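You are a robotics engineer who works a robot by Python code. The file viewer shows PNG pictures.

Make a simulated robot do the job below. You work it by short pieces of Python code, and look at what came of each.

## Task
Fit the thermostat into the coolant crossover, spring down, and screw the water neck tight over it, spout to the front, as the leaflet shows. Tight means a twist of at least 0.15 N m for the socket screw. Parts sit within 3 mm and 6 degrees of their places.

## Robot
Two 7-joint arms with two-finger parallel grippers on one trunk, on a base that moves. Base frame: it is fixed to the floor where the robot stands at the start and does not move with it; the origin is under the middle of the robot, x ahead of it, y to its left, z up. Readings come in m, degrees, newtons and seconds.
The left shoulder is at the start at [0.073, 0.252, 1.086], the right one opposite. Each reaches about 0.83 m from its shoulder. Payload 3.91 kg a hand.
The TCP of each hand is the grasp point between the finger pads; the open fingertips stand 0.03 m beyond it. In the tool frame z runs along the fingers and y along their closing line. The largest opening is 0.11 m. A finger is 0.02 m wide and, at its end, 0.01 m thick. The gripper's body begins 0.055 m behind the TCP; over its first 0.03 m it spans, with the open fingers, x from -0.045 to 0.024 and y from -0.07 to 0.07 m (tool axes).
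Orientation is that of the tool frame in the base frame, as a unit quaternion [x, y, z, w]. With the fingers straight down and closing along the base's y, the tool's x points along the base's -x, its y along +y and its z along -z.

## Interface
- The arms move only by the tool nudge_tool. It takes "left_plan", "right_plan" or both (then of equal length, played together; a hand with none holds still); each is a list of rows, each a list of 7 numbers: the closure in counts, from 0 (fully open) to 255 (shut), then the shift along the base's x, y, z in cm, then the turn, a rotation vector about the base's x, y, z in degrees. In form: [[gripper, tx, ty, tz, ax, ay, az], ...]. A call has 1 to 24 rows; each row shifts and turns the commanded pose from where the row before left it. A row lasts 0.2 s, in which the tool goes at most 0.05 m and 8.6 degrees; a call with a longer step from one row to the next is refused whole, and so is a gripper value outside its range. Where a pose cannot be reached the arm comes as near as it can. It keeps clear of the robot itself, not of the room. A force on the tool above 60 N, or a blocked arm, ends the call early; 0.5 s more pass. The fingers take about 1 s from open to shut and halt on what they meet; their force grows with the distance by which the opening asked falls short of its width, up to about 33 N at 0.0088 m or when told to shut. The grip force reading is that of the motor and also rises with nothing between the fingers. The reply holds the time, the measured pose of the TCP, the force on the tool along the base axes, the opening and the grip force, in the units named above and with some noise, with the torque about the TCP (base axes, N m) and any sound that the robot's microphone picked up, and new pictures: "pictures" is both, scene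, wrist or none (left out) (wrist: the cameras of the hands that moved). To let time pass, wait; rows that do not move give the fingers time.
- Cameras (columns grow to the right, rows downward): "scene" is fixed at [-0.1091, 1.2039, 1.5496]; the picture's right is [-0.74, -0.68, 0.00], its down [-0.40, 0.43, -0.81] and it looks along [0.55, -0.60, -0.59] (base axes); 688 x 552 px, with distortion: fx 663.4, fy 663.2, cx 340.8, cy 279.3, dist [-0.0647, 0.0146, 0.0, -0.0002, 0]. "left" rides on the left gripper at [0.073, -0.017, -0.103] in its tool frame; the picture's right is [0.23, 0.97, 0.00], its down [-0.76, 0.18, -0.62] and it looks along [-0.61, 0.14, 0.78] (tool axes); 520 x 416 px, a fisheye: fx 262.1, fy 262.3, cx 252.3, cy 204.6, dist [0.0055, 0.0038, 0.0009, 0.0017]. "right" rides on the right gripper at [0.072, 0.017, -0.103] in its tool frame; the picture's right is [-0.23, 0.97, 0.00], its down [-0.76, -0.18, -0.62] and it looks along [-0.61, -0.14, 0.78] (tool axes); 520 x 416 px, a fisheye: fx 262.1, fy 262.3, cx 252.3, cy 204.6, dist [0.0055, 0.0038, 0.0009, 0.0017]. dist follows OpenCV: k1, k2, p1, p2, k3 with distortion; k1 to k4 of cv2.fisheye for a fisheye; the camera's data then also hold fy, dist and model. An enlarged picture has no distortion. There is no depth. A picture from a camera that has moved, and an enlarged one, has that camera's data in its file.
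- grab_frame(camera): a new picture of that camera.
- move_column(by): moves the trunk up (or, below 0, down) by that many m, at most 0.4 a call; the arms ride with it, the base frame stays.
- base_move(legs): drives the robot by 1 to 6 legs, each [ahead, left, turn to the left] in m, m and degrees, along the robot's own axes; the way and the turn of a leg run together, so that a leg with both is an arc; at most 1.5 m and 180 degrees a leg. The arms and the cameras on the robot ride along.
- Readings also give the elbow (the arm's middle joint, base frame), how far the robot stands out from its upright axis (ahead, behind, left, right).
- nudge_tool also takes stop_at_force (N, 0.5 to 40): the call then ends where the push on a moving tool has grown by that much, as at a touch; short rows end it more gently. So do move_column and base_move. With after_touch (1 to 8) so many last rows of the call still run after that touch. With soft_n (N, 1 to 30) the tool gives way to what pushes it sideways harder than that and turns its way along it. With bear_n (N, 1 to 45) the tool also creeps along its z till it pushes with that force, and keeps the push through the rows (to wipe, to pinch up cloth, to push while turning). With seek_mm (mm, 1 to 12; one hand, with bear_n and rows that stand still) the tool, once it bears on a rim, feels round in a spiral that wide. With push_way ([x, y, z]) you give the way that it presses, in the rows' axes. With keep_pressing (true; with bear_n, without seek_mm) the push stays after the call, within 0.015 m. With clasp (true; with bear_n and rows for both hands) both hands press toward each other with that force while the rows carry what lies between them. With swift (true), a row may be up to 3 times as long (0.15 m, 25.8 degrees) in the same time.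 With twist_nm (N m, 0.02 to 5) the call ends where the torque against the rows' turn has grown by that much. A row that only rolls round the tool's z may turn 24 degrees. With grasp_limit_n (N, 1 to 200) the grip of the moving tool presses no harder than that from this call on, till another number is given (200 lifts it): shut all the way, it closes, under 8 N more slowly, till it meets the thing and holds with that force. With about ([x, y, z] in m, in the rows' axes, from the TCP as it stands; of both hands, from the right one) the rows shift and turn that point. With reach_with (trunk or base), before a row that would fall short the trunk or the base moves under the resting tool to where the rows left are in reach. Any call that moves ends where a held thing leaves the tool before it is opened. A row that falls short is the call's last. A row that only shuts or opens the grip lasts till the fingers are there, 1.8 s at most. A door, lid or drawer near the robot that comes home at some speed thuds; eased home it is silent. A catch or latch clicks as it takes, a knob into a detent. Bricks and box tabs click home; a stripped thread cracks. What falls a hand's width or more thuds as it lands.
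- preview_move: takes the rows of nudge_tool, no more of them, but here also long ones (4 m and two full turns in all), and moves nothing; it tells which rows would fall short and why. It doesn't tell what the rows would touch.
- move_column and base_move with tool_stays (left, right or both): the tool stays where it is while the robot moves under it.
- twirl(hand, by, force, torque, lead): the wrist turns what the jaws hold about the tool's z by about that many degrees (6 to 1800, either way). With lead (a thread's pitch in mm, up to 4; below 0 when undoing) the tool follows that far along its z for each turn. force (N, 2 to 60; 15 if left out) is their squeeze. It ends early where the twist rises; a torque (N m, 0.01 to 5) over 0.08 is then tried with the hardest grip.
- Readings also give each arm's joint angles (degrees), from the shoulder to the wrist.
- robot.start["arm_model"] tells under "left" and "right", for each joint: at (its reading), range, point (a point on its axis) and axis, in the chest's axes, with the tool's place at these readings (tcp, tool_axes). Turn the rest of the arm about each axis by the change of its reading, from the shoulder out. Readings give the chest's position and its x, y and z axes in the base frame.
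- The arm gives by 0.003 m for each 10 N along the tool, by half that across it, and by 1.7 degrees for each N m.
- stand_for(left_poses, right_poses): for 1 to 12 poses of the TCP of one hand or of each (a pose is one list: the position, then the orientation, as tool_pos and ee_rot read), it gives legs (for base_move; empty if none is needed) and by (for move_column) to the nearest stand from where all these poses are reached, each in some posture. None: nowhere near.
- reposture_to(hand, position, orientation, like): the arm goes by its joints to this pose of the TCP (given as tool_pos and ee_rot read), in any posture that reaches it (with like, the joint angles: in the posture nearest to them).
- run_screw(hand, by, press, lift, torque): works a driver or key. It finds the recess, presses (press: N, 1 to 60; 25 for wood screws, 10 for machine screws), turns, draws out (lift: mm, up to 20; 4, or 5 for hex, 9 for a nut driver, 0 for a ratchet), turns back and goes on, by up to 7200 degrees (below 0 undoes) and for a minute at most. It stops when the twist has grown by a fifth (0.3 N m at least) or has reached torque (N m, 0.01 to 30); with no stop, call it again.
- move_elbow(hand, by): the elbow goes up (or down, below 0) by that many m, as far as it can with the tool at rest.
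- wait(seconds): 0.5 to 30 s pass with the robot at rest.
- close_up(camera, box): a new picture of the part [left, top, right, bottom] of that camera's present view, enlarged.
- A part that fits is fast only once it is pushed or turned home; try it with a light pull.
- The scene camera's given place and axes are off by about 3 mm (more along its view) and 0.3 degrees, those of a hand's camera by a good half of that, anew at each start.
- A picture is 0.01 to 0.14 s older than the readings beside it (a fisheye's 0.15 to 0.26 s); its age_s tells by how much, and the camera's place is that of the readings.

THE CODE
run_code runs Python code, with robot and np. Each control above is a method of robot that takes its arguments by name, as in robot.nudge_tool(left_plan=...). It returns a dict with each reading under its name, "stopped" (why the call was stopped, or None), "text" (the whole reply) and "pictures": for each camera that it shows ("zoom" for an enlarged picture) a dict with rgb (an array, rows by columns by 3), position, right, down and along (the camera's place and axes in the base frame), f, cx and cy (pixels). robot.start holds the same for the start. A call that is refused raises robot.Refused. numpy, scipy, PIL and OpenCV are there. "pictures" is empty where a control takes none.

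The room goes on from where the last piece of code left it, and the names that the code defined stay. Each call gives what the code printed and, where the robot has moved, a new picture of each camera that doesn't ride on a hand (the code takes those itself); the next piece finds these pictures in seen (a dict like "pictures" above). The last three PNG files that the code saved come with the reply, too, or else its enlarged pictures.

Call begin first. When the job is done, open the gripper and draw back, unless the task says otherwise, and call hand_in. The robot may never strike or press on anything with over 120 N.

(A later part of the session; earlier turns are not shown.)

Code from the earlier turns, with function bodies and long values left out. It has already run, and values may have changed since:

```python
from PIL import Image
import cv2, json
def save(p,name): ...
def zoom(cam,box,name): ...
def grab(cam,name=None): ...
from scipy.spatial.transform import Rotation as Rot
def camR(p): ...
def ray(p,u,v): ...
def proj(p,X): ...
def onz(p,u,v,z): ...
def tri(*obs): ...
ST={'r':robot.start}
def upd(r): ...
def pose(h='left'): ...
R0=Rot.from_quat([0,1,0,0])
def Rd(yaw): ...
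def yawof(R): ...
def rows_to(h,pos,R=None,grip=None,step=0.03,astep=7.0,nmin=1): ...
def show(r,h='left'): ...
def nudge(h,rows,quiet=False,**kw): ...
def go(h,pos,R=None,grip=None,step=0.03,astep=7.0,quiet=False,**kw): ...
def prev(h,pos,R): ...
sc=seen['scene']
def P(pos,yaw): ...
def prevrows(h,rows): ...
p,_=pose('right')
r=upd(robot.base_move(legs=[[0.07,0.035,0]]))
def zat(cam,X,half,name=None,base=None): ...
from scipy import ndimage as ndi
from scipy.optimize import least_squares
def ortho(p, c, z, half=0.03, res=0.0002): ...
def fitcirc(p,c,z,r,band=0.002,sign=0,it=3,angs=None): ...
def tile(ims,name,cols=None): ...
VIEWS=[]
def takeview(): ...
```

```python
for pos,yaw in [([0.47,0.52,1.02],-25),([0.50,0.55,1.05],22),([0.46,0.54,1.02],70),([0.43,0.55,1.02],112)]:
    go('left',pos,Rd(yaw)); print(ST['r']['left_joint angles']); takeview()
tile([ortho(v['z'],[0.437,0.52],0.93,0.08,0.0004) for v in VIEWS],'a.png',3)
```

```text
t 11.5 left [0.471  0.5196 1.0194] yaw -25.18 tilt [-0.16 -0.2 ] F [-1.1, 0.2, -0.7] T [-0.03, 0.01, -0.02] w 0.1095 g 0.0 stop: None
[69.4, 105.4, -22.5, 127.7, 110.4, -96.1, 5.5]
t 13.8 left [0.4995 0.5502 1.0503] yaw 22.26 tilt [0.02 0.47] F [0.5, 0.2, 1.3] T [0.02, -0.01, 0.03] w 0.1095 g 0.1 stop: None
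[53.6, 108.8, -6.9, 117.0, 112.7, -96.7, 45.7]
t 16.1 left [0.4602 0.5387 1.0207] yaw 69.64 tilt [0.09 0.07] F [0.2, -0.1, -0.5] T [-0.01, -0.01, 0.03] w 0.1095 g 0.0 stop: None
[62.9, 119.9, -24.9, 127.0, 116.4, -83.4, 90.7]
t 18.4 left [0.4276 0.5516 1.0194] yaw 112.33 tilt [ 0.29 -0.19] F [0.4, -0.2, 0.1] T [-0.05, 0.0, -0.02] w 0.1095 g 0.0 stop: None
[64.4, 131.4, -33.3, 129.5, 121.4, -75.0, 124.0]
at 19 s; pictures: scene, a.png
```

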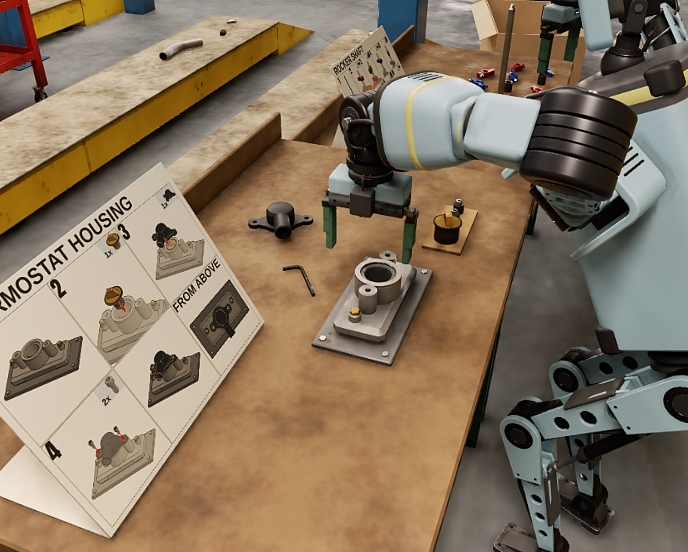

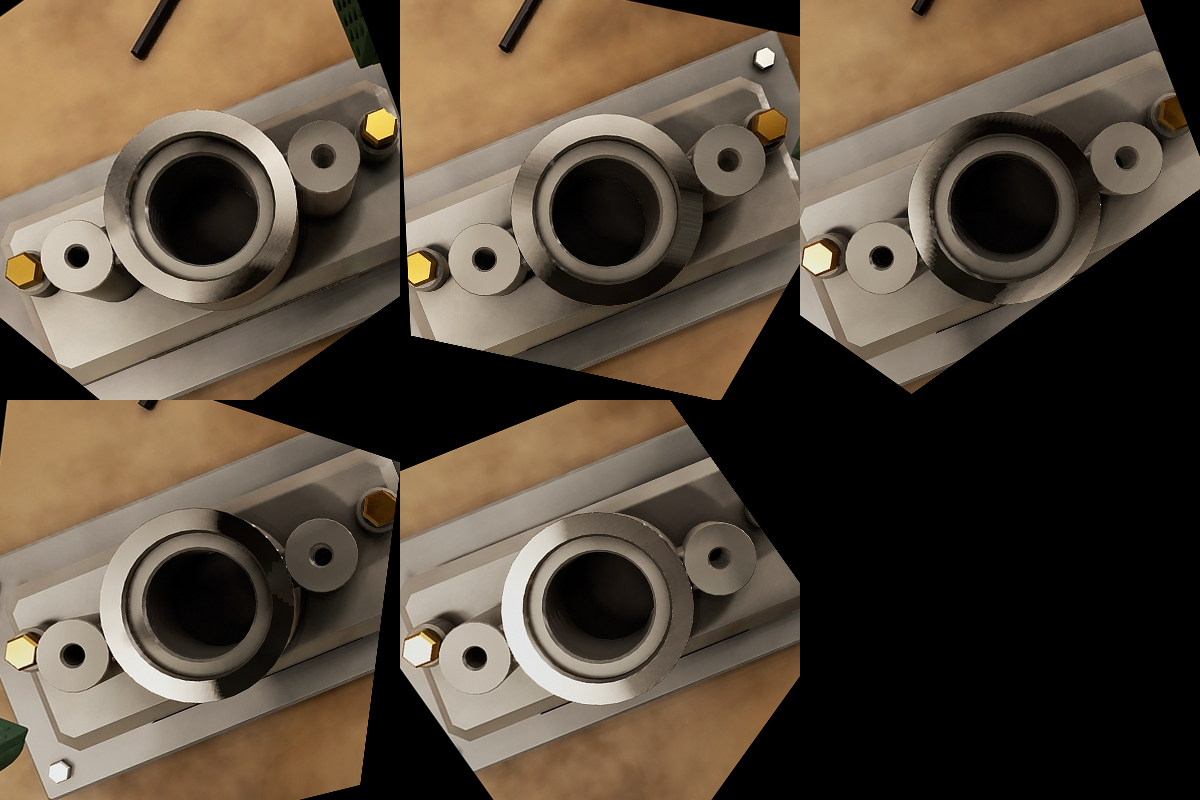

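```python
guess=[((77,256),(323,156)),((84,259),(328,160)),((82,257),(326,158)),((73,255),(321,155)),((75,257),(318,158))]
def o2w(c,uv,n,res): return np.array([c[0]-(uv[1]-(n-1)/2)*res,c[1]-(uv[0]-(n-1)/2)*res])
OBS=[]
ims=[]
for k,(v,g) in enumerate(zip(VIEWS,guess)):
    for name,uv in zip(('hl','hr'),g):
        c=o2w([0.437,0.52],uv,400,0.0004)
        c1,r1,e1=fitcirc(v[name],c,0.93,0.0048,0.001,sign=1)
        c2,r2,e2=fitcirc(v[name],c1,0.93,0.0145,0.001)
        print(k,name,c1,round(r1*1e3,2),round(e1,3),c2,round(r2*1e3,2),round(e2,3), v[name]['position']-v['full']['position'])
        OBS.append((k,name,v[name],proj(v[name],c2)))
        ims.append(ortho(v[name],c2,0.93,0.02,0.00017))
tile(ims,'a.png',4)
for v in VIEWS:
    p,R=v['pose']; print(R.inv().apply(v['full']['position']-p), (R.inv()*Rot.from_matrix(camR(v['full']))).as_rotvec(degrees=True))
```

```text
0 hl [0.4145 0.5694 0.93  ] 5.03 0.054 [0.4144 0.5694 0.93  ] 14.39 0.036 [0. 0. 0.]
0 hr [0.4546 0.4707 0.93  ] 4.91 0.069 [0.4545 0.4707 0.93  ] 14.5 0.055 [0. 0. 0.]
1 hl [0.4133 0.5663 0.93  ] 5.05 0.021 [0.4133 0.5663 0.93  ] 14.32 0.06 [0. 0. 0.]
1 hr [0.4531 0.4683 0.93  ] 4.81 0.069 [0.453  0.4682 0.93  ] 14.35 0.047 [0. 0. 0.]
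2 hl [0.4138 0.5674 0.93  ] 5.05 0.022 [0.4138 0.5675 0.93  ] 14.33 0.038 [0. 0. 0.]
2 hr [0.454  0.4693 0.93  ] 4.71 0.068 [0.4538 0.4693 0.93  ] 14.44 0.046 [0. 0. 0.]
3 hl [0.4146 0.5711 0.93  ] 5.1 0.034 [0.4146 0.5711 0.93  ] 14.56 0.045 [0. 0. 0.]
3 hr [0.4553 0.4715 0.93  ] 4.68 0.068 [0.4549 0.4715 0.93  ] 14.74 0.064 [0. 0. 0.]
4 hl [0.4135 0.5701 0.93  ] 5.05 0.02 [0.4136 0.5701 0.93  ] 14.32 0.035 [0. 0. 0.]
4 hr [0.4538 0.472  0.93  ] 4.56 0.057 [0.4534 0.4718 0.93  ] 14.45 0.076 [0. 0. 0.]
[ 0.0735 -0.0157 -0.1036] [-32.4306 -25.6816  73.7402]
[ 0.0733 -0.0169 -0.1022] [-32.5005 -25.7765  73.9479]
[ 0.0725 -0.0166 -0.1031] [-32.4689 -25.7819  73.7988]
[ 0.0724 -0.0165 -0.104 ] [-32.5991 -25.8276  73.7463]
[ 0.0721 -0.0173 -0.1026] [-32.4312 -25.7523  73.7683]
at 19 s; pictures: a.png
```

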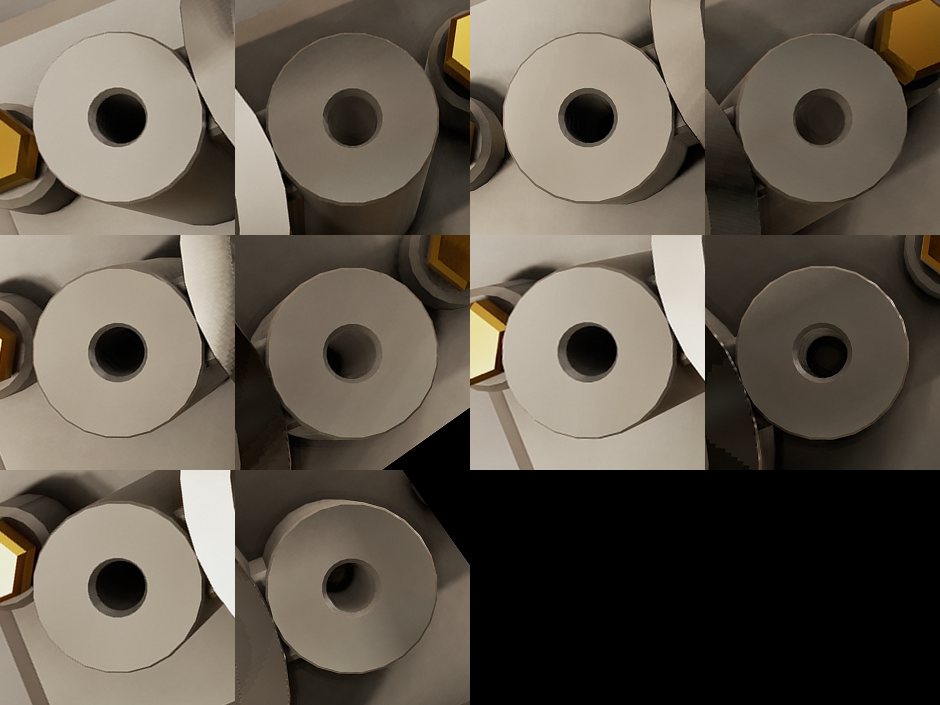

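```python
for i in range(8):
    r=upd(robot.wait(seconds=0.5)); b=grab('left'); z=zat('left',[0.4136,0.5701,0.93],44,base=b)
    c2,r2,e2=fitcirc(z,[0.4136,0.5701],0.93,0.0144,0.002)
    print(r['left_tool_pos'],r['left_ee_rot'],b['position'],b['along'],c2,proj(z,c2),r['chest position'],r['robot x, y, heading'])
print(r['text'])
tile([z['rgb']],'a.png')
```

```text
[0.4278, 0.5516, 1.0193] [0.83, -0.558, 0.0, 0.001] [0.471  0.4915 1.122 ] [-0.358   0.507  -0.7841] [0.4137 0.57   0.93  ] [260.5942 267.5136] [0.2071, 0.0766, 1.0969] [0.1491, 0.0724, 0.1]
[0.4278, 0.5516, 1.0193] [0.83, -0.558, 0.001, 0.001] [0.471  0.4915 1.1221] [-0.3579  0.507  -0.7842] [0.4136 0.5701 0.93  ] [260.6952 267.8372] [0.2071, 0.0766, 1.0969] [0.1491, 0.0724, 0.1]
[0.4278, 0.5516, 1.0193] [0.83, -0.558, 0.001, 0.001] [0.471  0.4915 1.1221] [-0.3579  0.5069 -0.7842] [0.4136 0.5701 0.93  ] [260.7732 267.7868] [0.2071, 0.0766, 1.0969] [0.1491, 0.0724, 0.1]
[0.4278, 0.5516, 1.0193] [0.83, -0.558, 0.001, 0.001] [0.471  0.4915 1.1221] [-0.3579  0.507  -0.7842] [0.4137 0.5701 0.93  ] [260.6488 267.6138] [0.2071, 0.0766, 1.0969] [0.1491, 0.0724, 0.1]
[0.4278, 0.5516, 1.0193] [0.83, -0.558, 0.001, 0.0] [0.471  0.4915 1.1221] [-0.3579  0.507  -0.7842] [0.4137 0.5701 0.93  ] [260.7995 267.4819] [0.2071, 0.0766, 1.0969] [0.1491, 0.0724, 0.1]
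[0.4278, 0.5516, 1.0193] [0.83, -0.558, 0.001, 0.0] [0.4709 0.4915 1.1221] [-0.3579  0.507  -0.7842] [0.4135 0.57   0.93  ] [261.3009 267.708 ] [0.2071, 0.0766, 1.0969] [0.1491, 0.0724, 0.1]
[0.4278, 0.5516, 1.0193] [0.83, -0.558, 0.001, 0.001] [0.4709 0.4915 1.1221] [-0.3579  0.507  -0.7842] [0.4136 0.5701 0.93  ] [260.6509 267.5345] [0.2071, 0.0766, 1.0969] [0.1491, 0.0724, 0.1]
[0.4278, 0.5516, 1.0193] [0.83, -0.558, 0.001, 0.001] [0.471  0.4915 1.1221] [-0.3579  0.507  -0.7842] [0.4136 0.5701 0.93  ] [260.8624 267.7653] [0.2071, 0.0766, 1.0969] [0.1491, 0.0724, 0.1]
time_s: 22.9
left_tool_pos: [0.4278, 0.5516, 1.0193]
left_ee_rot: [0.83, -0.558, 0.001, 0.001]
left_contact_force: [-0.1, 0.5, 0.4]
left_mean force: [-0.37, 0.11, 0.04]
left_torque: [0.0, 0.0, 0.01]
left_width: 0.1095
left_grasp_force: 0.1
left_joint angles: [64.4, 131.4, -33.2, 129.5, 121.4, -75.1, 123.9]
left_elbow: [0.1259, 0.5887, 1.2723]
right_tool_pos: [0.5044, -0.1506, 1.1274]
right_ee_rot: [-0.001, 1.0, 0.0, 0.002]
right_contact_force: [-1.2, 0.0, -0.2]
right_mean force: [0.44, 0.09, -0.29]
right_torque: [-0.02, -0.01, 0.02]
right_width: 0.1098
right_grasp_force: 0.0
right_joint angles: [147.2, 52.5, -74.5, 122.0, -55.1, 110.3, -101.7]
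right_elbow: [0.426, -0.4227, 1.1933]
trunk travel left (down, up): [-0.352, 0.162]
robot x, y, heading: [0.1491, 0.0724, 0.1]
stands out: [0.398, 0.306, 0.586, 0.568]
chest position: [0.2071, 0.0766, 1.0969]
chest axes: [[0.8596, 0.0008, -0.511], [-0.0009, 1.0, 0.0], [0.511, 0.0005, 0.8596]]
at 23 s; pictures: scene, a.png
```

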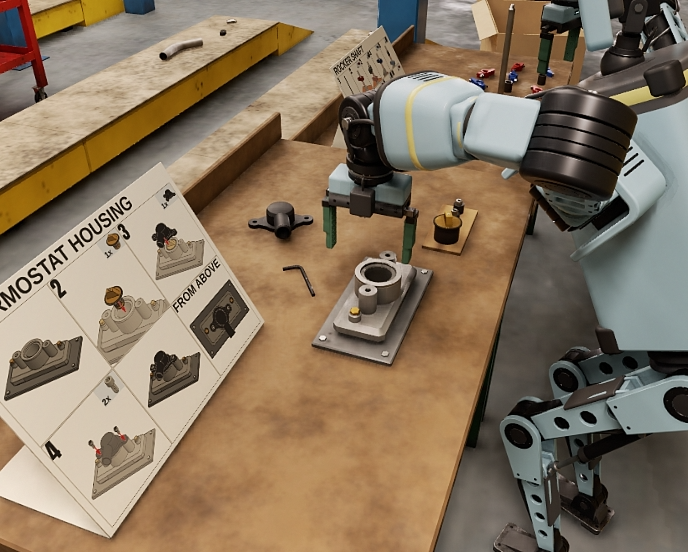

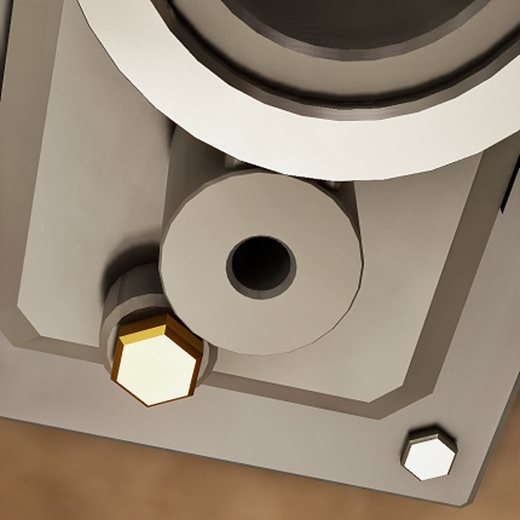

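```python
def corr(p,q):
    R=camR(p); U,_,Vt=np.linalg.svd(R); R=U@Vt
    R2=R@Rot.from_rotvec(q[3:6]).as_matrix(); o=dict(p); o['position']=np.array(p['position'])+R@q[:3]
    o['right'],o['down'],o['along']=R2[:,0],R2[:,1],R2[:,2]; return o
CAMP=np.array([0.0728,-0.0166,-0.1031]); CAMR=Rot.from_rotvec([-32.486,-25.764,73.80],degrees=True)
def fromtool(p,ps):
    o=dict(p); t,R=ps; o['position']=t+R.apply(CAMP); M=(R*CAMR).as_matrix(); o['right'],o['down'],o['along']=M[:,0],M[:,1],M[:,2]; return o
def ba(mode):
    def f(x):
        q=x[:6]; pts={'hl':x[6:9],'hr':x[9:12]}; out=[]
        for k,name,p,uv in OBS:
            pp=corr(p if mode=='cam' else fromtool(p,VIEWS[k]['pose']),q)
            o,d=ray(pp,*uv); e=pts[name]-o; e=e-d*(e@d); out+=list(e*1000)
        return np.r_[out,q[:3]*1000/2*0.2,np.degrees(q[3:])/0.2*0.2]
    s=least_squares(f,np.r_[np.zeros(6),0.414,0.569,0.93,0.454,0.47,0.93],x_scale=1e-3)
    print(mode,s.x[:3]*1e3,np.degrees(s.x[3:6]),s.x[6:9],s.x[9:],np.linalg.norm(s.x[6:9]-s.x[9:])); print(s.fun[:-6].reshape(-1,3).round(2)); return s.x
xa=ba('cam'); xb=ba('tool')
```

```text
cam [ 3.2708  0.7063 -0.6499] [ 0.0362 -0.522   0.1055] [0.4136 0.568  0.9356] [0.4521 0.4715 0.935 ] 0.10395276840880266
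[[ 0.68 -0.45 -0.07]
 [ 0.21 -0.47  0.1 ]
 [-0.01  0.48  0.07]
 [ 0.2   0.23 -0.02]
 [-0.02  0.15  0.04]
 [-0.01  0.01 -0.  ]
 [-0.55 -0.74 -0.3 ]
 [-0.6  -0.12 -0.02]
 [-0.1   0.57  0.26]
 [ 0.2   0.35 -0.05]]
tool [ 1.7662  0.2522 -0.2808] [-0.0519 -0.089  -0.2215] [0.4139 0.5665 0.9367] [0.4529 0.4711 0.9365] 0.1030942403389317
[[ 0.05 -0.28 -0.12]
 [-0.01 -0.36  0.01]
 [ 0.21  0.11  0.03]
 [ 0.1   0.    0.03]
 [ 0.16  0.03 -0.01]
 [ 0.1  -0.14  0.03]
 [-0.77 -0.02  0.13]
 [-0.69  0.38 -0.01]
 [ 0.34  0.17 -0.03]
 [ 0.51  0.12 -0.06]]
at 23 s; pictures: none, as the robot has not moved
```

```python
def Rt(yaw,rx=0,ry=0):  # tilt about the yawed base axes
    Z=Rot.from_euler('z',yaw,degrees=True); return Z*Rot.from_rotvec([rx,ry,0],degrees=True)*R0
plan=[([0.46,0.55,1.13],Rt(100)),([0.44,0.60,1.03],Rt(22,-25,0)),([0.47,0.46,1.03],Rt(22,25,0)),([0.55,0.55,1.04],Rt(22,0,20)),([0.43,0.515,1.0],Rt(22,0,-20)),([0.47,0.50,0.995],Rt(-40)),([0.50,0.48,1.13],Rt(-20)),([0.46,0.53,0.99],Rt(22))]
for pos,R in plan:
    t=prev('left',pos,R)
    if 'every row' not in t: print(pos,t); continue
    go('left',pos,R); takeview()
tile([ortho(v['z'],[0.434,0.519],0.935,0.08,0.0005) for v in VIEWS[5:]],'a.png',4)
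```

```text
t 24.2 left [0.4614 0.5493 1.1311] yaw 99.82 tilt [0.16 0.01] F [-0.7, 0.4, 0.7] T [0.0, -0.06, 0.02] w 0.1095 g 0.1 stop: None
t 27.4 left [0.4407 0.6002 1.0308] yaw 21.85 tilt [  9.17 -22.71] F [-0.6, 0.5, -0.3] T [0.01, -0.03, 0.01] w 0.1095 g 0.1 stop: None
t 30.5 left [0.471  0.4593 1.0292] yaw 22.12 tilt [-9.1  22.71] F [0.2, -1.7, 0.4] T [-0.05, -0.03, 0.02] w 0.1095 g 0.1 stop: None
t 32.4 left [0.5489 0.55   1.0393] yaw 21.94 tilt [-18.41  -7.59] F [0.5, -0.2, -0.6] T [0.02, -0.01, -0.02] w 0.1095 g 0.1 stop: None
[0.43, 0.515, 1.0] left hand would fall short: row 1 (row 1: joint 4, 6 at its end (1 is at the shoulder); short by 0.011 m and 3.0 degrees; the last pose is in reach with the trunk moved by -0.1 m; with reach_with the robot looks for a place from which the rows are in reach)
t 35.3 left [0.4692 0.5001 0.995 ] yaw -39.99 tilt [0.29 0.14] F [-0.1, 0.5, -0.3] T [-0.01, -0.02, 0.02] w 0.1095 g 0.1 stop: None
t 37.2 left [0.4983 0.4802 1.1321] yaw -20.39 tilt [-0.4  -0.28] F [0.2, 0.5, 0.1] T [-0.01, 0.01, 0.01] w 0.1095 g 0.0 stop: None
t 39.8 left [0.4602 0.5288 0.9874] yaw 22.01 tilt [0.09 0.13] F [-0.7, 0.1, 0.0] T [-0.02, -0.04, 0.02] w 0.1095 g 0.0 stop: None
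at 40 s; pictures: scene, a.png
```

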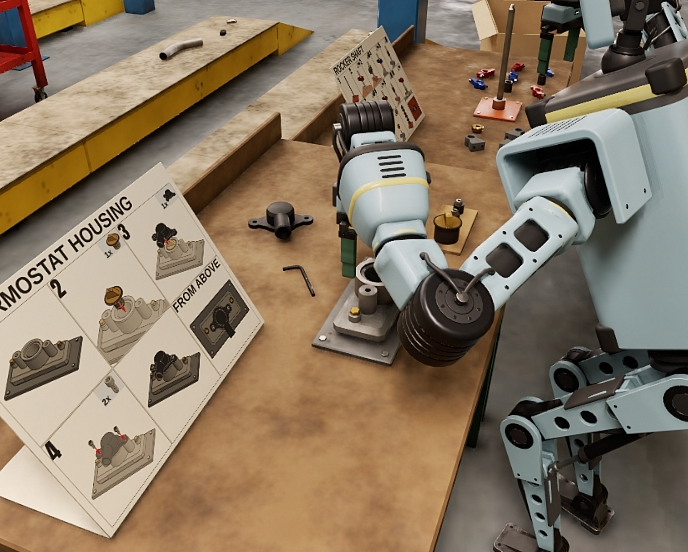

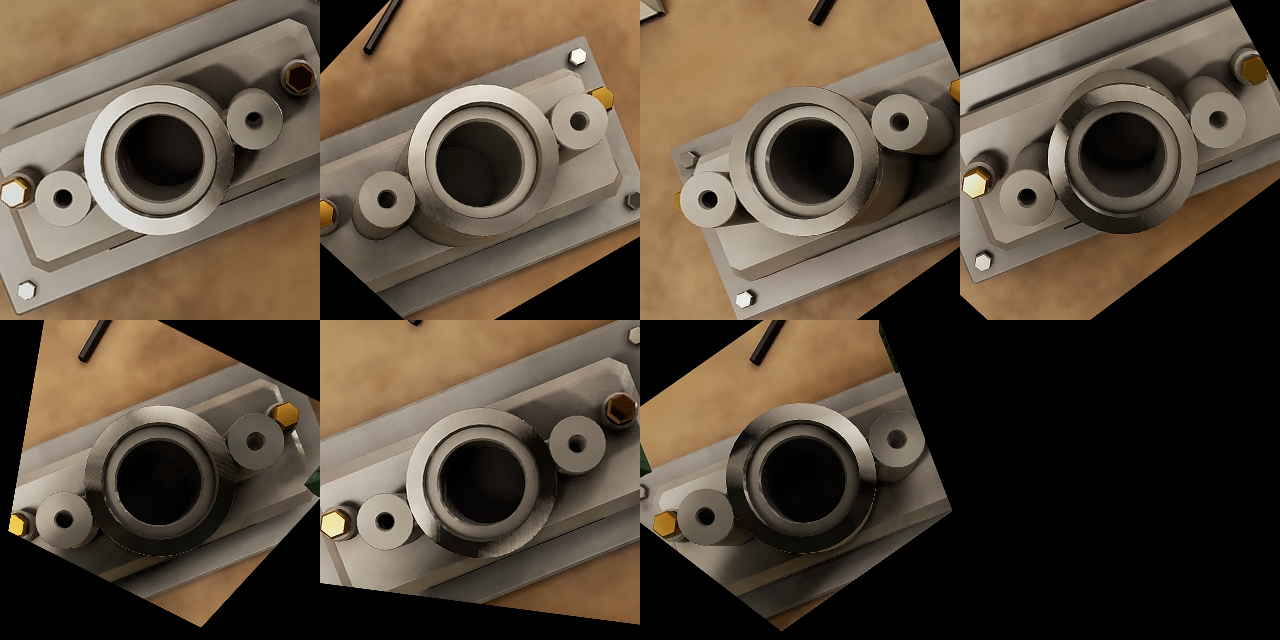

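```python
print(ST['r']['left_elbow'],ST['r']['left_joint angles'])
r=upd(robot.move_elbow(hand='left',by=0.15)); print(r['left_elbow'],r['left_joint angles']); show(r)
guess2=[((63,198),(254,120)),((66,198),(259,121)),((68,200),(260,121)),((67,197),(258,119)),((64,199),(255,120)),((65,201),(257,124)),((66,196),(257,119))]
for k,(v,g) in enumerate(zip(VIEWS[5:],guess2)):
    for name,uv in zip(('hl','hr'),g):
        c=o2w([0.434,0.519],uv,320,0.0005)
        c1,r1,e1=fitcirc(v[name],c,0.935,0.0048,0.001,sign=1)
        c2,r2,e2=fitcirc(v[name],c1,0.935,0.0141,0.001)
        print(k,name,c1,round(r1*1e3,2),round(e1,3),c2,round(r2*1e3,2),round(e2,3))
        OBS.append((k+5,name,v[name],proj(v[name],c2)))
xa=ba('cam'); xb=ba('tool')
for v in VIEWS:
    p,R=v['pose']; print(R.inv().apply(v['full']['position']-p), (R.inv()*Rot.from_matrix(camR(v['full']))).as_rotvec(degrees=True))
```

```text
[0.2151, 0.66, 1.041] [1.5, 78.2, 54.5, 130.4, 98.3, -115.6, 56.1]
[0.1918, 0.6605, 1.1004] [-57.1, 80.2, 106.0, 130.4, 101.7, -104.2, 53.9]
t 42.8 left [0.46   0.5302 0.9901] yaw 22.01 tilt [0.11 0.02] F [0.2, 0.4, -0.1] T [0.0, 0.04, -0.01] w 0.1095 g 0.0 stop: None
0 hl [0.4144 0.5676 0.935 ] 4.92 0.036 [0.4145 0.5676 0.935 ] 14.0 0.04
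0 hr [0.4537 0.4719 0.935 ] 4.45 0.094 [0.4533 0.4716 0.935 ] 14.11 0.064
1 hl [0.4146 0.5655 0.935 ] 4.72 0.06 [0.4143 0.5655 0.935 ] 14.06 0.037
1 hr [0.4534 0.4691 0.935 ] 4.94 0.023 [0.4534 0.4691 0.935 ] 14.03 0.039
2 hl [0.4141 0.5653 0.935 ] 4.91 0.036 [0.4141 0.5653 0.935 ] 13.97 0.049
2 hr [0.453  0.4695 0.935 ] 4.85 0.031 [0.453  0.4694 0.935 ] 13.99 0.058
3 hl [0.4149 0.5655 0.935 ] 4.91 0.024 [0.4148 0.5654 0.935 ] 13.99 0.045
3 hr [0.4538 0.4697 0.935 ] 4.93 0.015 [0.4541 0.4699 0.935 ] 14.15 0.063
4 hl [0.4144 0.5672 0.935 ] 4.63 0.079 [0.4139 0.5671 0.935 ] 14.11 0.043
4 hr [0.4534 0.471  0.935 ] 4.78 0.054 [0.4533 0.471  0.935 ] 14.1 0.042
5 hl [0.4131 0.5665 0.935 ] 4.93 0.037 [0.4131 0.5666 0.935 ] 14.04 0.063
5 hr [0.4524 0.4703 0.935 ] 4.59 0.066 [0.4521 0.4703 0.935 ] 14.16 0.047
6 hl [0.4157 0.5665 0.935 ] 4.77 0.052 [0.4156 0.5665 0.935 ] 14.05 0.076
6 hr [0.4543 0.4705 0.935 ] 4.91 0.038 [0.4544 0.4706 0.935 ] 14.07 0.039
cam [ 1.8033 -0.6351 -0.7579] [-0.2713 -0.1198 -0.0089] [0.4137 0.5675 0.9354] [0.4527 0.4714 0.9349] 0.10376832685021424
[[ 1.02 -0.69 -0.12]
 [ 0.65 -0.53  0.27]
 [ 0.58  0.55  0.14]
 [ 0.81  0.28  0.14]
 [ 0.08  0.23  0.06]
 [ 0.11  0.05 -0.  ]
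 [-0.44 -0.91 -0.42]
 [-0.55 -0.07 -0.02]
 [-0.16  0.15  0.11]
 [ 0.07 -0.02 -0.  ]
 [ 0.53 -0.09 -0.16]
 [ 0.82 -0.14 -0.1 ]
 [ 0.42  0.75 -0.01]
 [ 0.29  0.76 -0.37]
 [ 0.15  0.35  0.36]
 [ 0.3   0.43  0.27]
 [-0.52  0.78  0.4 ]
 [-0.57  0.31  0.1 ]
 [-0.69 -0.97 -0.23]
 [-1.19 -0.74 -0.07]
 [-0.14 -0.16 -0.03]
 [-0.05 -0.1   0.  ]
 [-0.83  0.01 -0.08]
 [-0.69 -0.23 -0.22]]
tool [0.7293 0.6238 0.4192] [ 0.1191  0.2837 -0.1865] [0.4136 0.5667 0.936 ] [0.453  0.4712 0.9354] 0.10325611924838733
[[-0.03 -0.51 -0.24]
 [-0.08 -0.61 -0.01]
 [-0.14  0.18  0.02]
 [-0.19  0.04 -0.07]
 [ 0.2  -0.07 -0.04]
 [ 0.08 -0.13  0.03]
 [-0.64 -0.07  0.08]
 [-0.58  0.32 -0.  ]
 [ 0.47  0.32 -0.01]
 [ 0.73  0.26 -0.09]
 [-0.23 -0.06  0.04]
 [-0.21  0.22  0.02]
 [-0.02 -0.1   0.01]
 [ 0.09  0.23 -0.11]
 [-0.6  -0.6  -0.6 ]
 [-0.88 -0.42 -0.35]
 [-0.2  -0.82 -0.06]
 [-0.27 -0.55  0.21]
 [ 0.21  0.05  0.02]
 [ 0.1  -0.52  0.23]
 [ 0.77  0.23  0.03]
 [ 0.58  0.41  0.02]
 [ 0.2   1.46  0.75]
 [ 0.62  0.75  0.13]]
[ 0.0735 -0.0157 -0.1036] [-32.4306 -25.6816  73.7402]
[ 0.0733 -0.0169 -0.1022] [-32.5005 -25.7765  73.9479]
[ 0.0725 -0.0166 -0.1031] [-32.4689 -25.7819  73.7988]
[ 0.0724 -0.0165 -0.104 ] [-32.5991 -25.8276  73.7463]
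[ 0.0721 -0.0173 -0.1026] [-32.4312 -25.7523  73.7683]
[ 0.0728 -0.016  -0.1021] [-32.5724 -25.7445  73.8988]
[ 0.0734 -0.0159 -0.1026] [-32.4434 -25.956   73.7968]
[ 0.0736 -0.0166 -0.1022] [-32.281  -25.7392  73.8914]
[ 0.0728 -0.0166 -0.1021] [-32.3388 -25.8986  73.6414]
[ 0.0729 -0.0151 -0.1043] [-32.5312 -25.8896  73.7576]
[ 0.0726 -0.0159 -0.1034] [-32.4569 -25.6933  73.9278]
[ 0.0715 -0.0159 -0.1042] [-32.6883 -25.8441  73.7897]
at 43 s; pictures: scene
```

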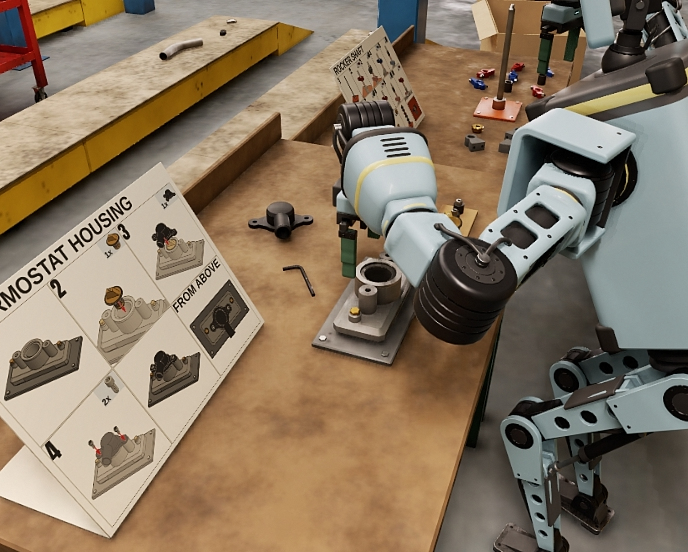

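```python
dp=np.array([v['pose'][1].inv().apply(v['full']['position']-v['pose'][0]) for v in VIEWS]); CAMP=dp.mean(0)
CAMR=Rot.concatenate([v['pose'][1].inv()*Rot.from_matrix(camR(v['full'])) for v in VIEWS]).mean()
print(CAMP,dp.std(0))
def avgcam(p,ps):
    a=fromtool(p,ps); o=dict(p); o['position']=(a['position']+p['position'])/2
    M=Rot.from_matrix([camR(a),camR(p)]).mean().as_matrix(); o['right'],o['down'],o['along']=M[:,0],M[:,1],M[:,2]; return o
def f(x):
    q=x[:6]; pts={'hl':x[6:9],'hr':x[9:12]}; out=[]
    for k,name,p,uv in OBS:
        pp=corr(avgcam(p,VIEWS[k]['pose']),q)
        o,d=ray(pp,*uv); e=pts[name]-o; e=e-d*(e@d); out+=list(e*1000)
    return np.r_[out,q[:3]*1000/1.5*0.5,np.degrees(q[3:])/0.17*0.5,(x[8]-x[11])*1e4]
s=least_squares(f,np.r_[np.zeros(6),0.414,0.569,0.93,0.454,0.47,0.93],x_scale=1e-3)
QC=s.x[:6]; HL=s.x[6:9]; HR=s.x[9:12]; CC=(HL+HR)/2
print(QC[:3]*1e3,np.degrees(QC[3:]),HL,HR,CC,np.linalg.norm(HL-HR),np.degrees(np.arctan2(*(HL-HR)[1::-1])),s.fun[:-7].std())
def cal(p): return corr(avgcam(p,pose('left')),QC)
def look(X,half,name=None):
    b=grab('left'); return cal(zat('left',X,half,name,base=b))
go('left',[0.50,0.50,1.12],Rd(22))
try:
    r=upd(robot.reposture_to(hand='left',position=[0.50,0.48,1.12],orientation=list(map(float,Rd(22).as_quat())),like=[60,112,-12,118,114,-97,45])); show(r); print(r['left_joint angles'],r['left_elbow'])
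except robot.Refused as e: print('refused',e)
```

```text
[ 0.0728 -0.0162 -0.103 ] [0.0006 0.0006 0.0008]
[ 1.1626  0.0445 -0.0096] [-0.0259  0.039  -0.0324] [0.4138 0.5672 0.9354] [0.4528 0.4713 0.9354] [0.4333 0.5193 0.9354] 0.10350283733229025 112.1510037958724 0.28684180019910727
t 43.9 left [0.4813 0.5134 1.0526] yaw 22.01 tilt [0. 0.] F [0.0, 0.1, 0.6] T [0.0, -0.01, -0.01] w 0.1095 g 0.2 stop: None
t 47.9 left [0.4993 0.4796 1.1203] yaw 22.26 tilt [-0.02  0.11] F [-0.3, -0.4, -0.9] T [0.0, 0.02, 0.01] w 0.1095 g 0.0 stop: None
[40.3, 121.8, 12.4, 116.8, 128.4, -94.1, 51.2] [0.2213, 0.6076, 1.27]
at 48 s; pictures: scene
```

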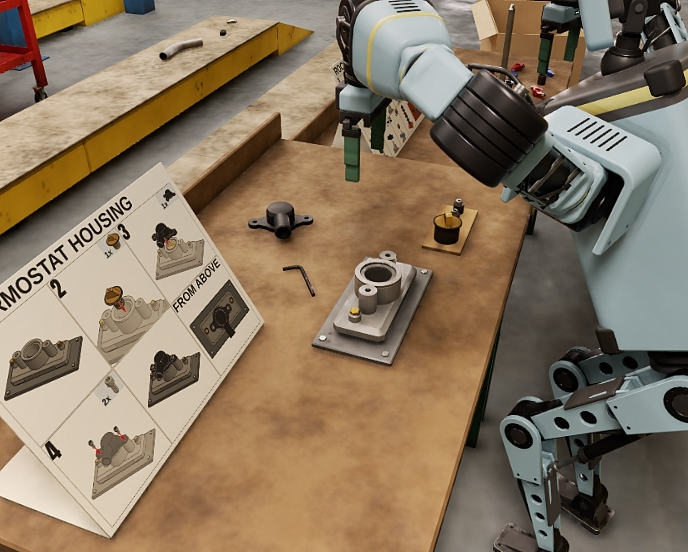

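```python
KNOWN=('time_s','left_','right_','trunk travel','robot x','stands out','chest ')
def extra(r):
    ex=[l for l in r['text'].split('\n') if not l.startswith(KNOWN)]
    if ex: print('  >>',' | '.join(ex))
def show(r,h='left'):
    p,R=pose(h); z=R.apply([0,0,1])
    print('t',r.get('time_s'),h,p,'yaw %.2f'%yawof(R),'tilt',np.round(np.degrees(z[:2]),2),'F',r[h+'_contact_force'],r.get(h+'_mean force',''),'T',r[h+'_torque'],'w',r[h+'_width'],'g',r[h+'_grasp_force'],'stop:',r['stopped'],'J',np.round(r[h+'_joint angles']).astype(int),'el z',r[h+'_elbow'][2]); extra(r)
for k in (0,3,5,6,7,8):
    v=VIEWS[k]; p=corr(avgcam(v['z'],v['pose']),QC)
    print(k,[(c.round(4),round(r*1e3,2)) for c,r,e in [fitcirc(p,CC,CC[2],0.0375,0.001),fitcirc(p,CC,CC[2],0.0288,0.001)]])
print(prev('left',[0.50,0.27,1.02],Rd(22)))
go('left',[0.52,0.30,1.08],Rd(22))
go('left',[0.50,0.27,1.00],Rd(22))
T1=look([0.473,0.265,0.91],50,'a.png'); T1s=look([0.507,0.185,0.89],60,'b.png')
```

```text
0 [(array([0.4329, 0.5197, 0.9354]), np.float64(37.59)), (array([0.4329, 0.5197, 0.9354]), np.float64(29.31))]
3 [(array([0.4339, 0.5194, 0.9354]), np.float64(37.75)), (array([0.4339, 0.5194, 0.9354]), np.float64(29.42))]
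5 [(array([0.4331, 0.5193, 0.9354]), np.float64(37.5)), (array([0.4332, 0.5193, 0.9354]), np.float64(29.17))]
6 [(array([0.4331, 0.5187, 0.9354]), np.float64(37.58)), (array([0.4332, 0.5186, 0.9354]), np.float64(29.24))]
7 [(array([0.4335, 0.5191, 0.9354]), np.float64(37.59)), (array([0.4335, 0.5193, 0.9354]), np.float64(29.33))]
8 [(array([0.4336, 0.5193, 0.9354]), np.float64(37.5)), (array([0.4336, 0.5192, 0.9354]), np.float64(29.25))]
every row is in reach
t 49.7 left [0.5201 0.2995 1.0782] yaw 21.68 tilt [-0.09 -0.13] F [-0.3, 0.3, -0.4]  T [-0.02, 0.0, 0.0] w 0.1095 g 0.0 stop: None J [ 10 136  46 125 133 -77  79] el z 1.3146
  >> left joints allow a turn about the tool's z of: [270.0, -100.0]
t 50.8 left [0.5018 0.2706 1.0009] yaw 22.26 tilt [-0.13  0.09] F [0.1, 0.2, 0.3]  T [-0.03, -0.02, 0.01] w 0.1095 g 0.1 stop: None J [ -2 138  49 135 122 -68  93] el z 1.291
  >> left joints allow a turn about the tool's z of: [280.0, -80.0]
at 51 s; pictures: scene, a.png, b.png
```

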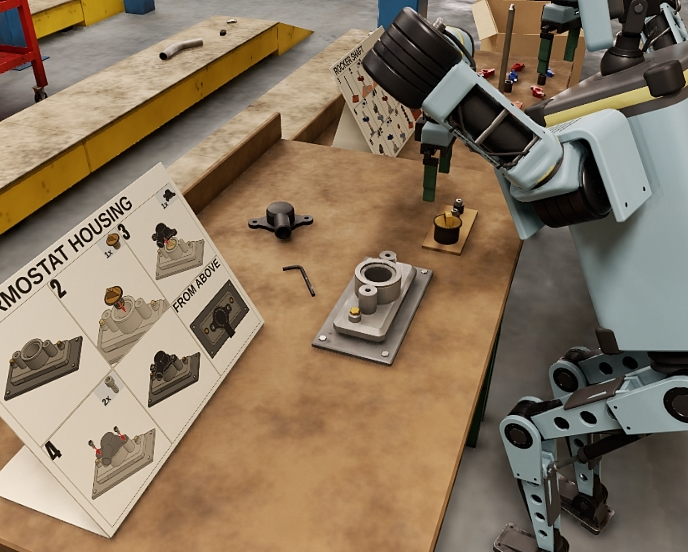

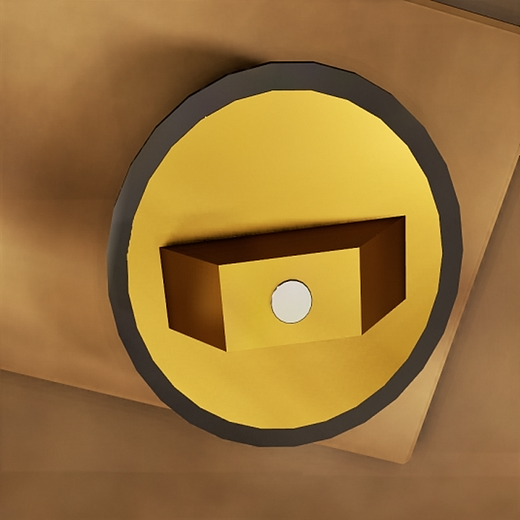

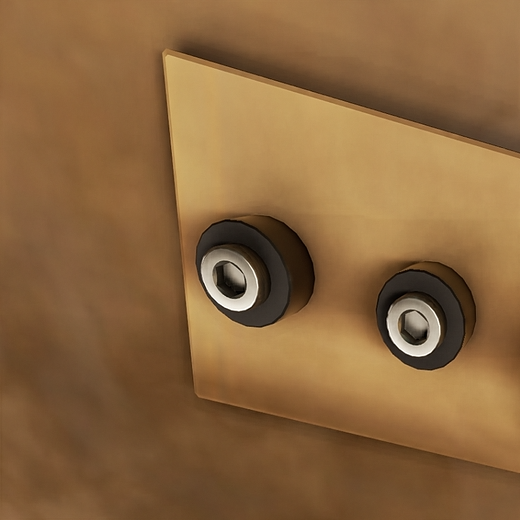

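```python
go('left',[0.475,0.266,0.99],Rd(-45))
T2=look([0.473,0.265,0.91],55,'a.png'); T2s=look([0.507,0.185,0.89],60,'b.png')
a=onz(T1,218,265,0.919);b=onz(T1,359,247,0.919);c=onz(T1,361,335,0.919);d=onz(T1,226,351,0.919)
print(a,b,c,d,np.degrees(np.arctan2(*((b+c)-(a+d))[1::-1])),np.linalg.norm(a-b),np.linalg.norm(b-c))
```

```text
t 53.1 left [0.4745 0.2658 0.9906] yaw -45.28 tilt [-0.28 -0.38] F [-0.1, -0.6, -0.8]  T [-0.03, -0.01, -0.01] w 0.1095 g 0.0 stop: None J [-10 133  60 140 118 -72  34] el z 1.2598
  >> left joints allow a turn about the tool's z of: [210.0, -150.0]
[0.4718 0.2581 0.919 ] [0.4582 0.2733 0.919 ] [0.4673 0.2814 0.919 ] [0.4808 0.2662 0.919 ] 131.9448344785791 0.020374202480683685 0.012203735016720696
at 53 s; pictures: scene, a.png, b.png
```

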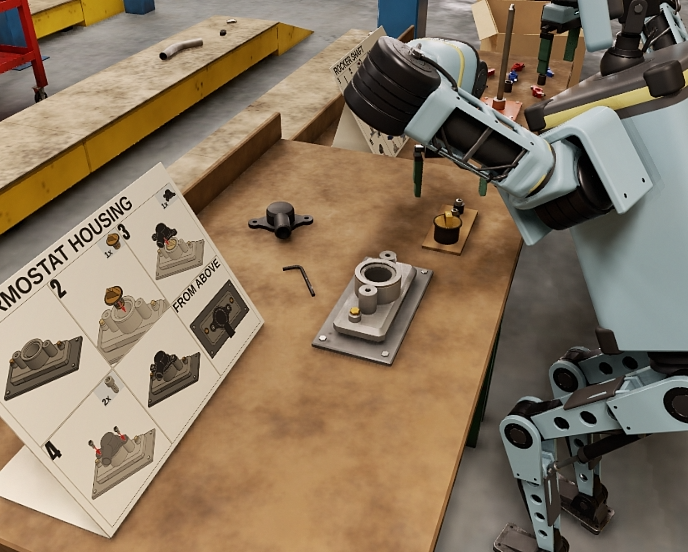

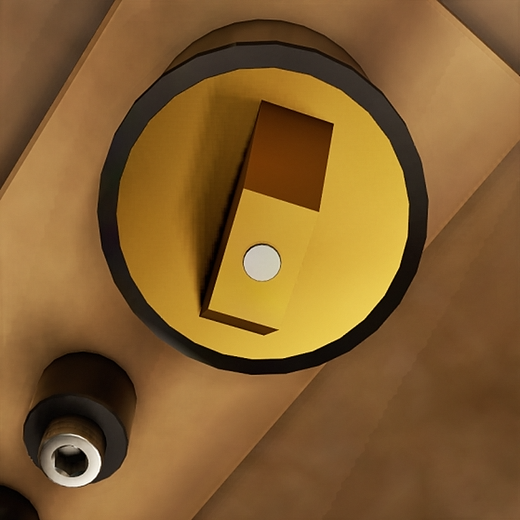

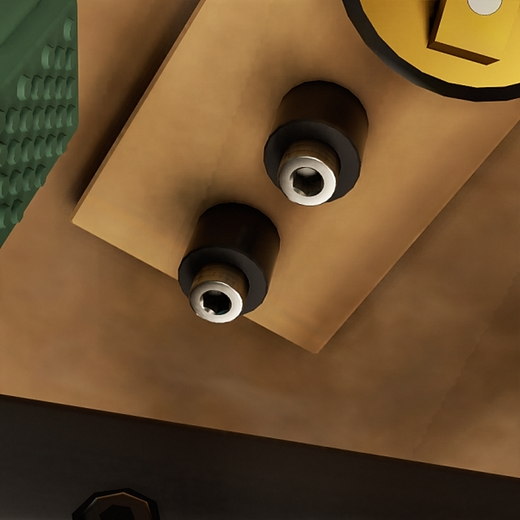

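```python
print('pin',tri((T1,291.5,301.5),(T2,262,262)))
# top corners: T1 right end (+y side) is T2 near end
print('top',tri((T1,359,247),(T2,243,188)),tri((T1,361,335),(T2,319,211)))
print('base',tri((T1,405,215),(T2,261,100)),tri((T1,406,298),(T2,334,124)),tri((T1,160,247),(T2,199,316)),tri((T1,169,328),(T2,265,335)))
print('screw1',tri((T1s,414,327),(T2s,307,181)),'screw2',tri((T1s,229,279),(T2s,216,302)))
for z in (0.902,0.904,0.906):
    for p in (T1,T2): print(z,fitcirc(p,[0.470,0.269],z,0.0235,0.003,sign=-1),fitcirc(p,[0.470,0.269],z,0.027,0.002,sign=1))
```

```text
pin (array([0.4692, 0.2696, 0.9201]), [np.float64(0.18), np.float64(0.18)])
top (array([0.4581, 0.2731, 0.9195]), [np.float64(0.05), np.float64(0.05)]) (array([0.4671, 0.2812, 0.9198]), [np.float64(0.07), np.float64(0.07)])
base (array([0.4522, 0.2798, 0.9034]), [np.float64(0.05), np.float64(0.05)]) (array([0.4611, 0.2878, 0.9043]), [np.float64(0.15), np.float64(0.15)]) (array([0.4772, 0.2514, 0.9039]), [np.float64(0.4), np.float64(0.4)]) (array([0.4863, 0.2594, 0.904 ]), [np.float64(0.33), np.float64(0.33)])
screw1 (array([0.4932, 0.2085, 0.8934]), [np.float64(0.92), np.float64(0.92)]) screw2 (array([0.5087, 0.1688, 0.8933]), [np.float64(1.38), np.float64(1.38)])
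0.902 (array([0.4697, 0.2699, 0.902 ]), np.float64(0.024838613876084308), np.float64(0.03141177129629249)) (array([0.4695, 0.2698, 0.902 ]), np.float64(0.02816728448307368), np.float64(0.04507165114217039))
0.902 (array([0.4695, 0.2691, 0.902 ]), np.float64(0.024670389584370317), np.float64(0.034283145984845456)) (array([0.4693, 0.2693, 0.902 ]), np.float64(0.028008306179863936), np.float64(0.06358319339346685))
0.904 (array([0.4694, 0.2695, 0.904 ]), np.float64(0.02459369673428447), np.float64(0.03224372005176086)) (array([0.4693, 0.2694, 0.904 ]), np.float64(0.027890268618100376), np.float64(0.044958648126159836))
0.904 (array([0.4689, 0.2695, 0.904 ]), np.float64(0.0244120130002169), np.float64(0.035956491753864575)) (array([0.4687, 0.2697, 0.904 ]), np.float64(0.027717635654204154), np.float64(0.0602661235104239))
0.906 (array([0.4691, 0.2691, 0.906 ]), np.float64(0.024349450685577), np.float64(0.02870862361393796)) (array([0.469, 0.269, 0.906]), np.float64(0.027613820018440993), np.float64(0.04664348312423926))
0.906 (array([0.4683, 0.2699, 0.906 ]), np.float64(0.024153288662179643), np.float64(0.03137371160532267)) (array([0.4681, 0.2701, 0.906 ]), np.float64(0.0274206627656416), np.float64(0.06634341711368791))
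at 53 s; pictures: none, as the robot has not moved
```

```python
TH=np.array([0.4692,0.2696,0.904])
def cnt(w): return int(round(255*(1-w/0.11)))
def grip(h,c,n=3,**kw): return nudge(h,[[c,0,0,0,0,0,0]]*n,**kw)
go('left',[TH[0],TH[1],0.975],Rd(-48.3),grip=cnt(0.028)); grip('left',cnt(0.028))
def toolpts(pts):
    t,R=pose('left'); return t+R.apply(np.array(pts,float))
def mark(p,X,name=None,col=(255,0,0),img=None):
    im=np.ascontiguousarray(np.asarray(p['rgb']).astype(np.uint8)).copy() if img is None else img
    for u,v in np.atleast_2d(proj(p,X)):
        if np.isfinite(u) and abs(u)<5000 and abs(v)<5000: cv2.drawMarker(im,(int(round(u)),int(round(v))),col,cv2.MARKER_CROSS,7,1)
    if name: Image.fromarray(im).save(name)
    return im
w=ST['r']['left_width']
F1=look(toolpts([0,0,0.035]),70)
mark(F1,toolpts([[sx*0.01,sy*w/2,z] for sx in(-1,1) for sy in(-1,1) for z in (0.03,0.0)]),'a.png')
zat('scene',toolpts([0,0,0.04]),55,'b.png');
```

```text
t 54.0 left [0.4689 0.2704 0.9751] yaw -48.31 tilt [0.2  0.16] F [-0.6, -0.6, 0.3]  T [-0.01, -0.01, -0.01] w 0.0279 g 0.1 stop: None J [-12 132  58 142 114 -71  34] el z 1.2551
  >> left joints allow a turn about the tool's z of: [210.0, -150.0]
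t 54.7 left [0.4689 0.2703 0.9751] yaw -48.31 tilt [0.2  0.16] F [-0.7, -0.2, -0.2] [-0.15, -0.01, -0.19] T [-0.03, 0.01, 0.01] w 0.0279 g 0.0 stop: None J [-12 132  58 142 114 -71  34] el z 1.2551
  >> left joints allow a turn about the tool's z of: [210.0, -150.0]
at 55 s; pictures: scene, a.png, b.png
```

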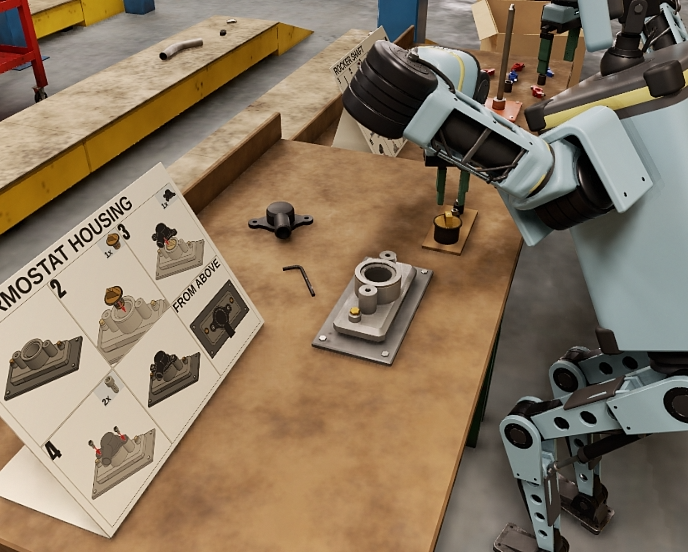

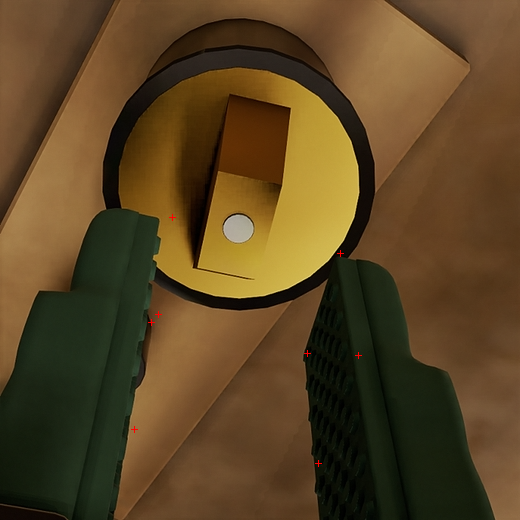

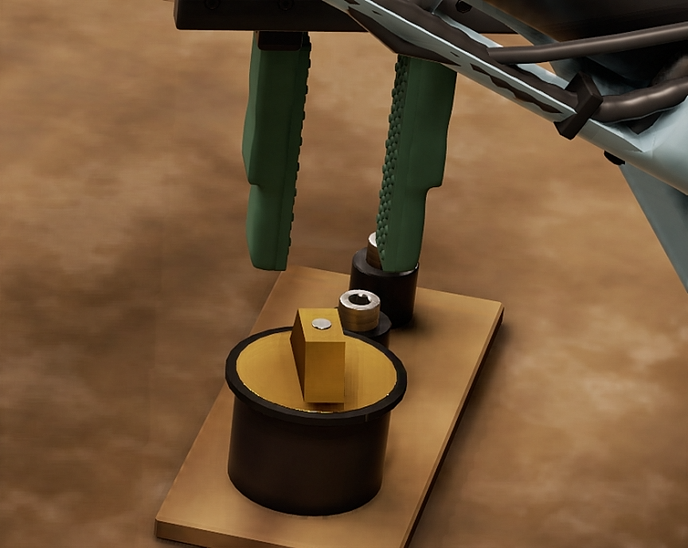

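```python
def calT(p): return corr(fromtool(p,pose('left')),QC)
def totool(X):
    t,R=pose('left'); return R.inv().apply(np.array(X)-t)
print(prev('left',[TH[0],TH[1],0.9365],Rd(-48.3)))
print(fitcirc(F1,TH,0.904,0.0245,0.002,sign=-1))
r=go('left',[TH[0],TH[1],0.9365],Rd(-48.3),step=0.005,stop_at_force=4)
F2=look(toolpts([0,0,0.03]),60,'a.png'); zat('scene',TH+[0,0,0.01],55,'b.png');
```

```text
every row is in reach
(array([0.4692, 0.2692, 0.904 ]), np.float64(0.024482794472073313), np.float64(0.03282788559984259))
t 56.9 left [0.4697 0.2691 0.9371] yaw -48.31 tilt [0.2  0.16] F [-0.1, 0.7, 0.6]  T [-0.01, -0.01, 0.01] w 0.0279 g 0.2 stop: None J [-17 134  55 144 106 -67  37] el z 1.2404
  >> left joints allow a turn about the tool's z of: [210.0, -140.0]
at 57 s; pictures: scene, a.png, b.png
```

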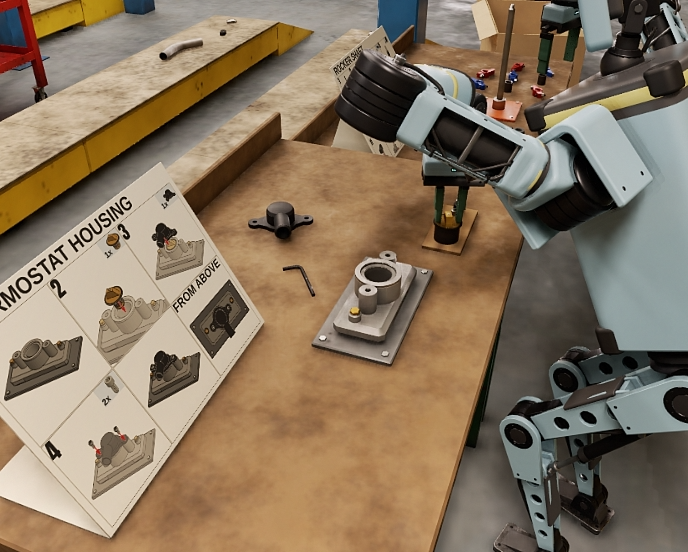

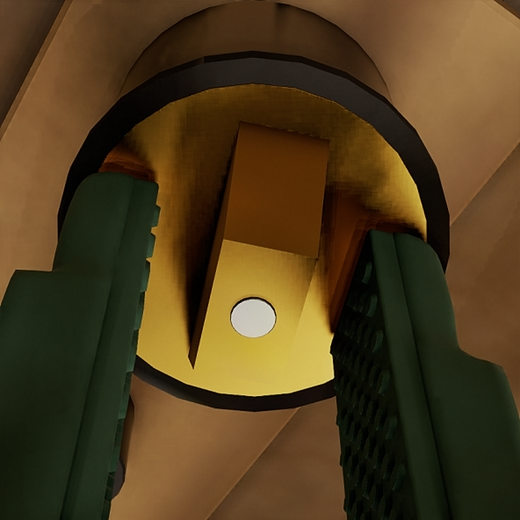

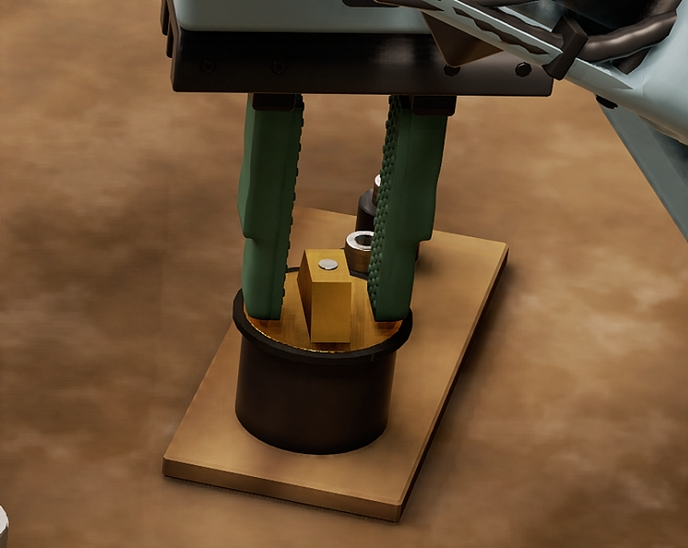

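```python
grip('left',255,3,grasp_limit_n=20)
p,_=pose('left')
r=go('left',p+[0,0,0.012],step=0.003,stop_at_force=8)
if not r['stopped']:
    r=go('left',p+[0,0,0.075],step=0.008,stop_at_force=8)
F3=look(toolpts([0,0,0.03]),60,'a.png'); Sz=zat('scene',toolpts([0,0,0.05]),55,'b.png');
```

```text
t 58.4 left [0.4697 0.269  0.9371] yaw -48.31 tilt [0.2  0.16] F [0.4, -1.1, -0.1] [0.0, -0.24, -0.01] T [0.03, 0.02, 0.01] w 0.0113 g 19.0 stop: None J [-17 134  55 144 106 -67  37] el z 1.2404
  >> left joints allow a turn about the tool's z of: [210.0, -140.0]
t 59.8 left [0.4683 0.2681 0.9496] yaw -48.31 tilt [0.2  0.16] F [-0.1, -0.1, -1.1]  T [-0.02, -0.02, 0.01] w 0.0113 g 18.9 stop: None J [-15 134  56 144 108 -68  36] el z 1.2477
  >> left joints allow a turn about the tool's z of: [210.0, -140.0]
t 62.7 left [0.469  0.2685 1.0107] yaw -48.31 tilt [0.2  0.16] F [0.0, 0.2, -2.1]  T [0.01, -0.01, 0.0] w 0.0113 g 18.8 stop: None J [ -8 132  62 140 121 -76  31] el z 1.2628
  >> left joints allow a turn about the tool's z of: [210.0, -150.0]
at 63 s; pictures: scene, a.png, b.png
```

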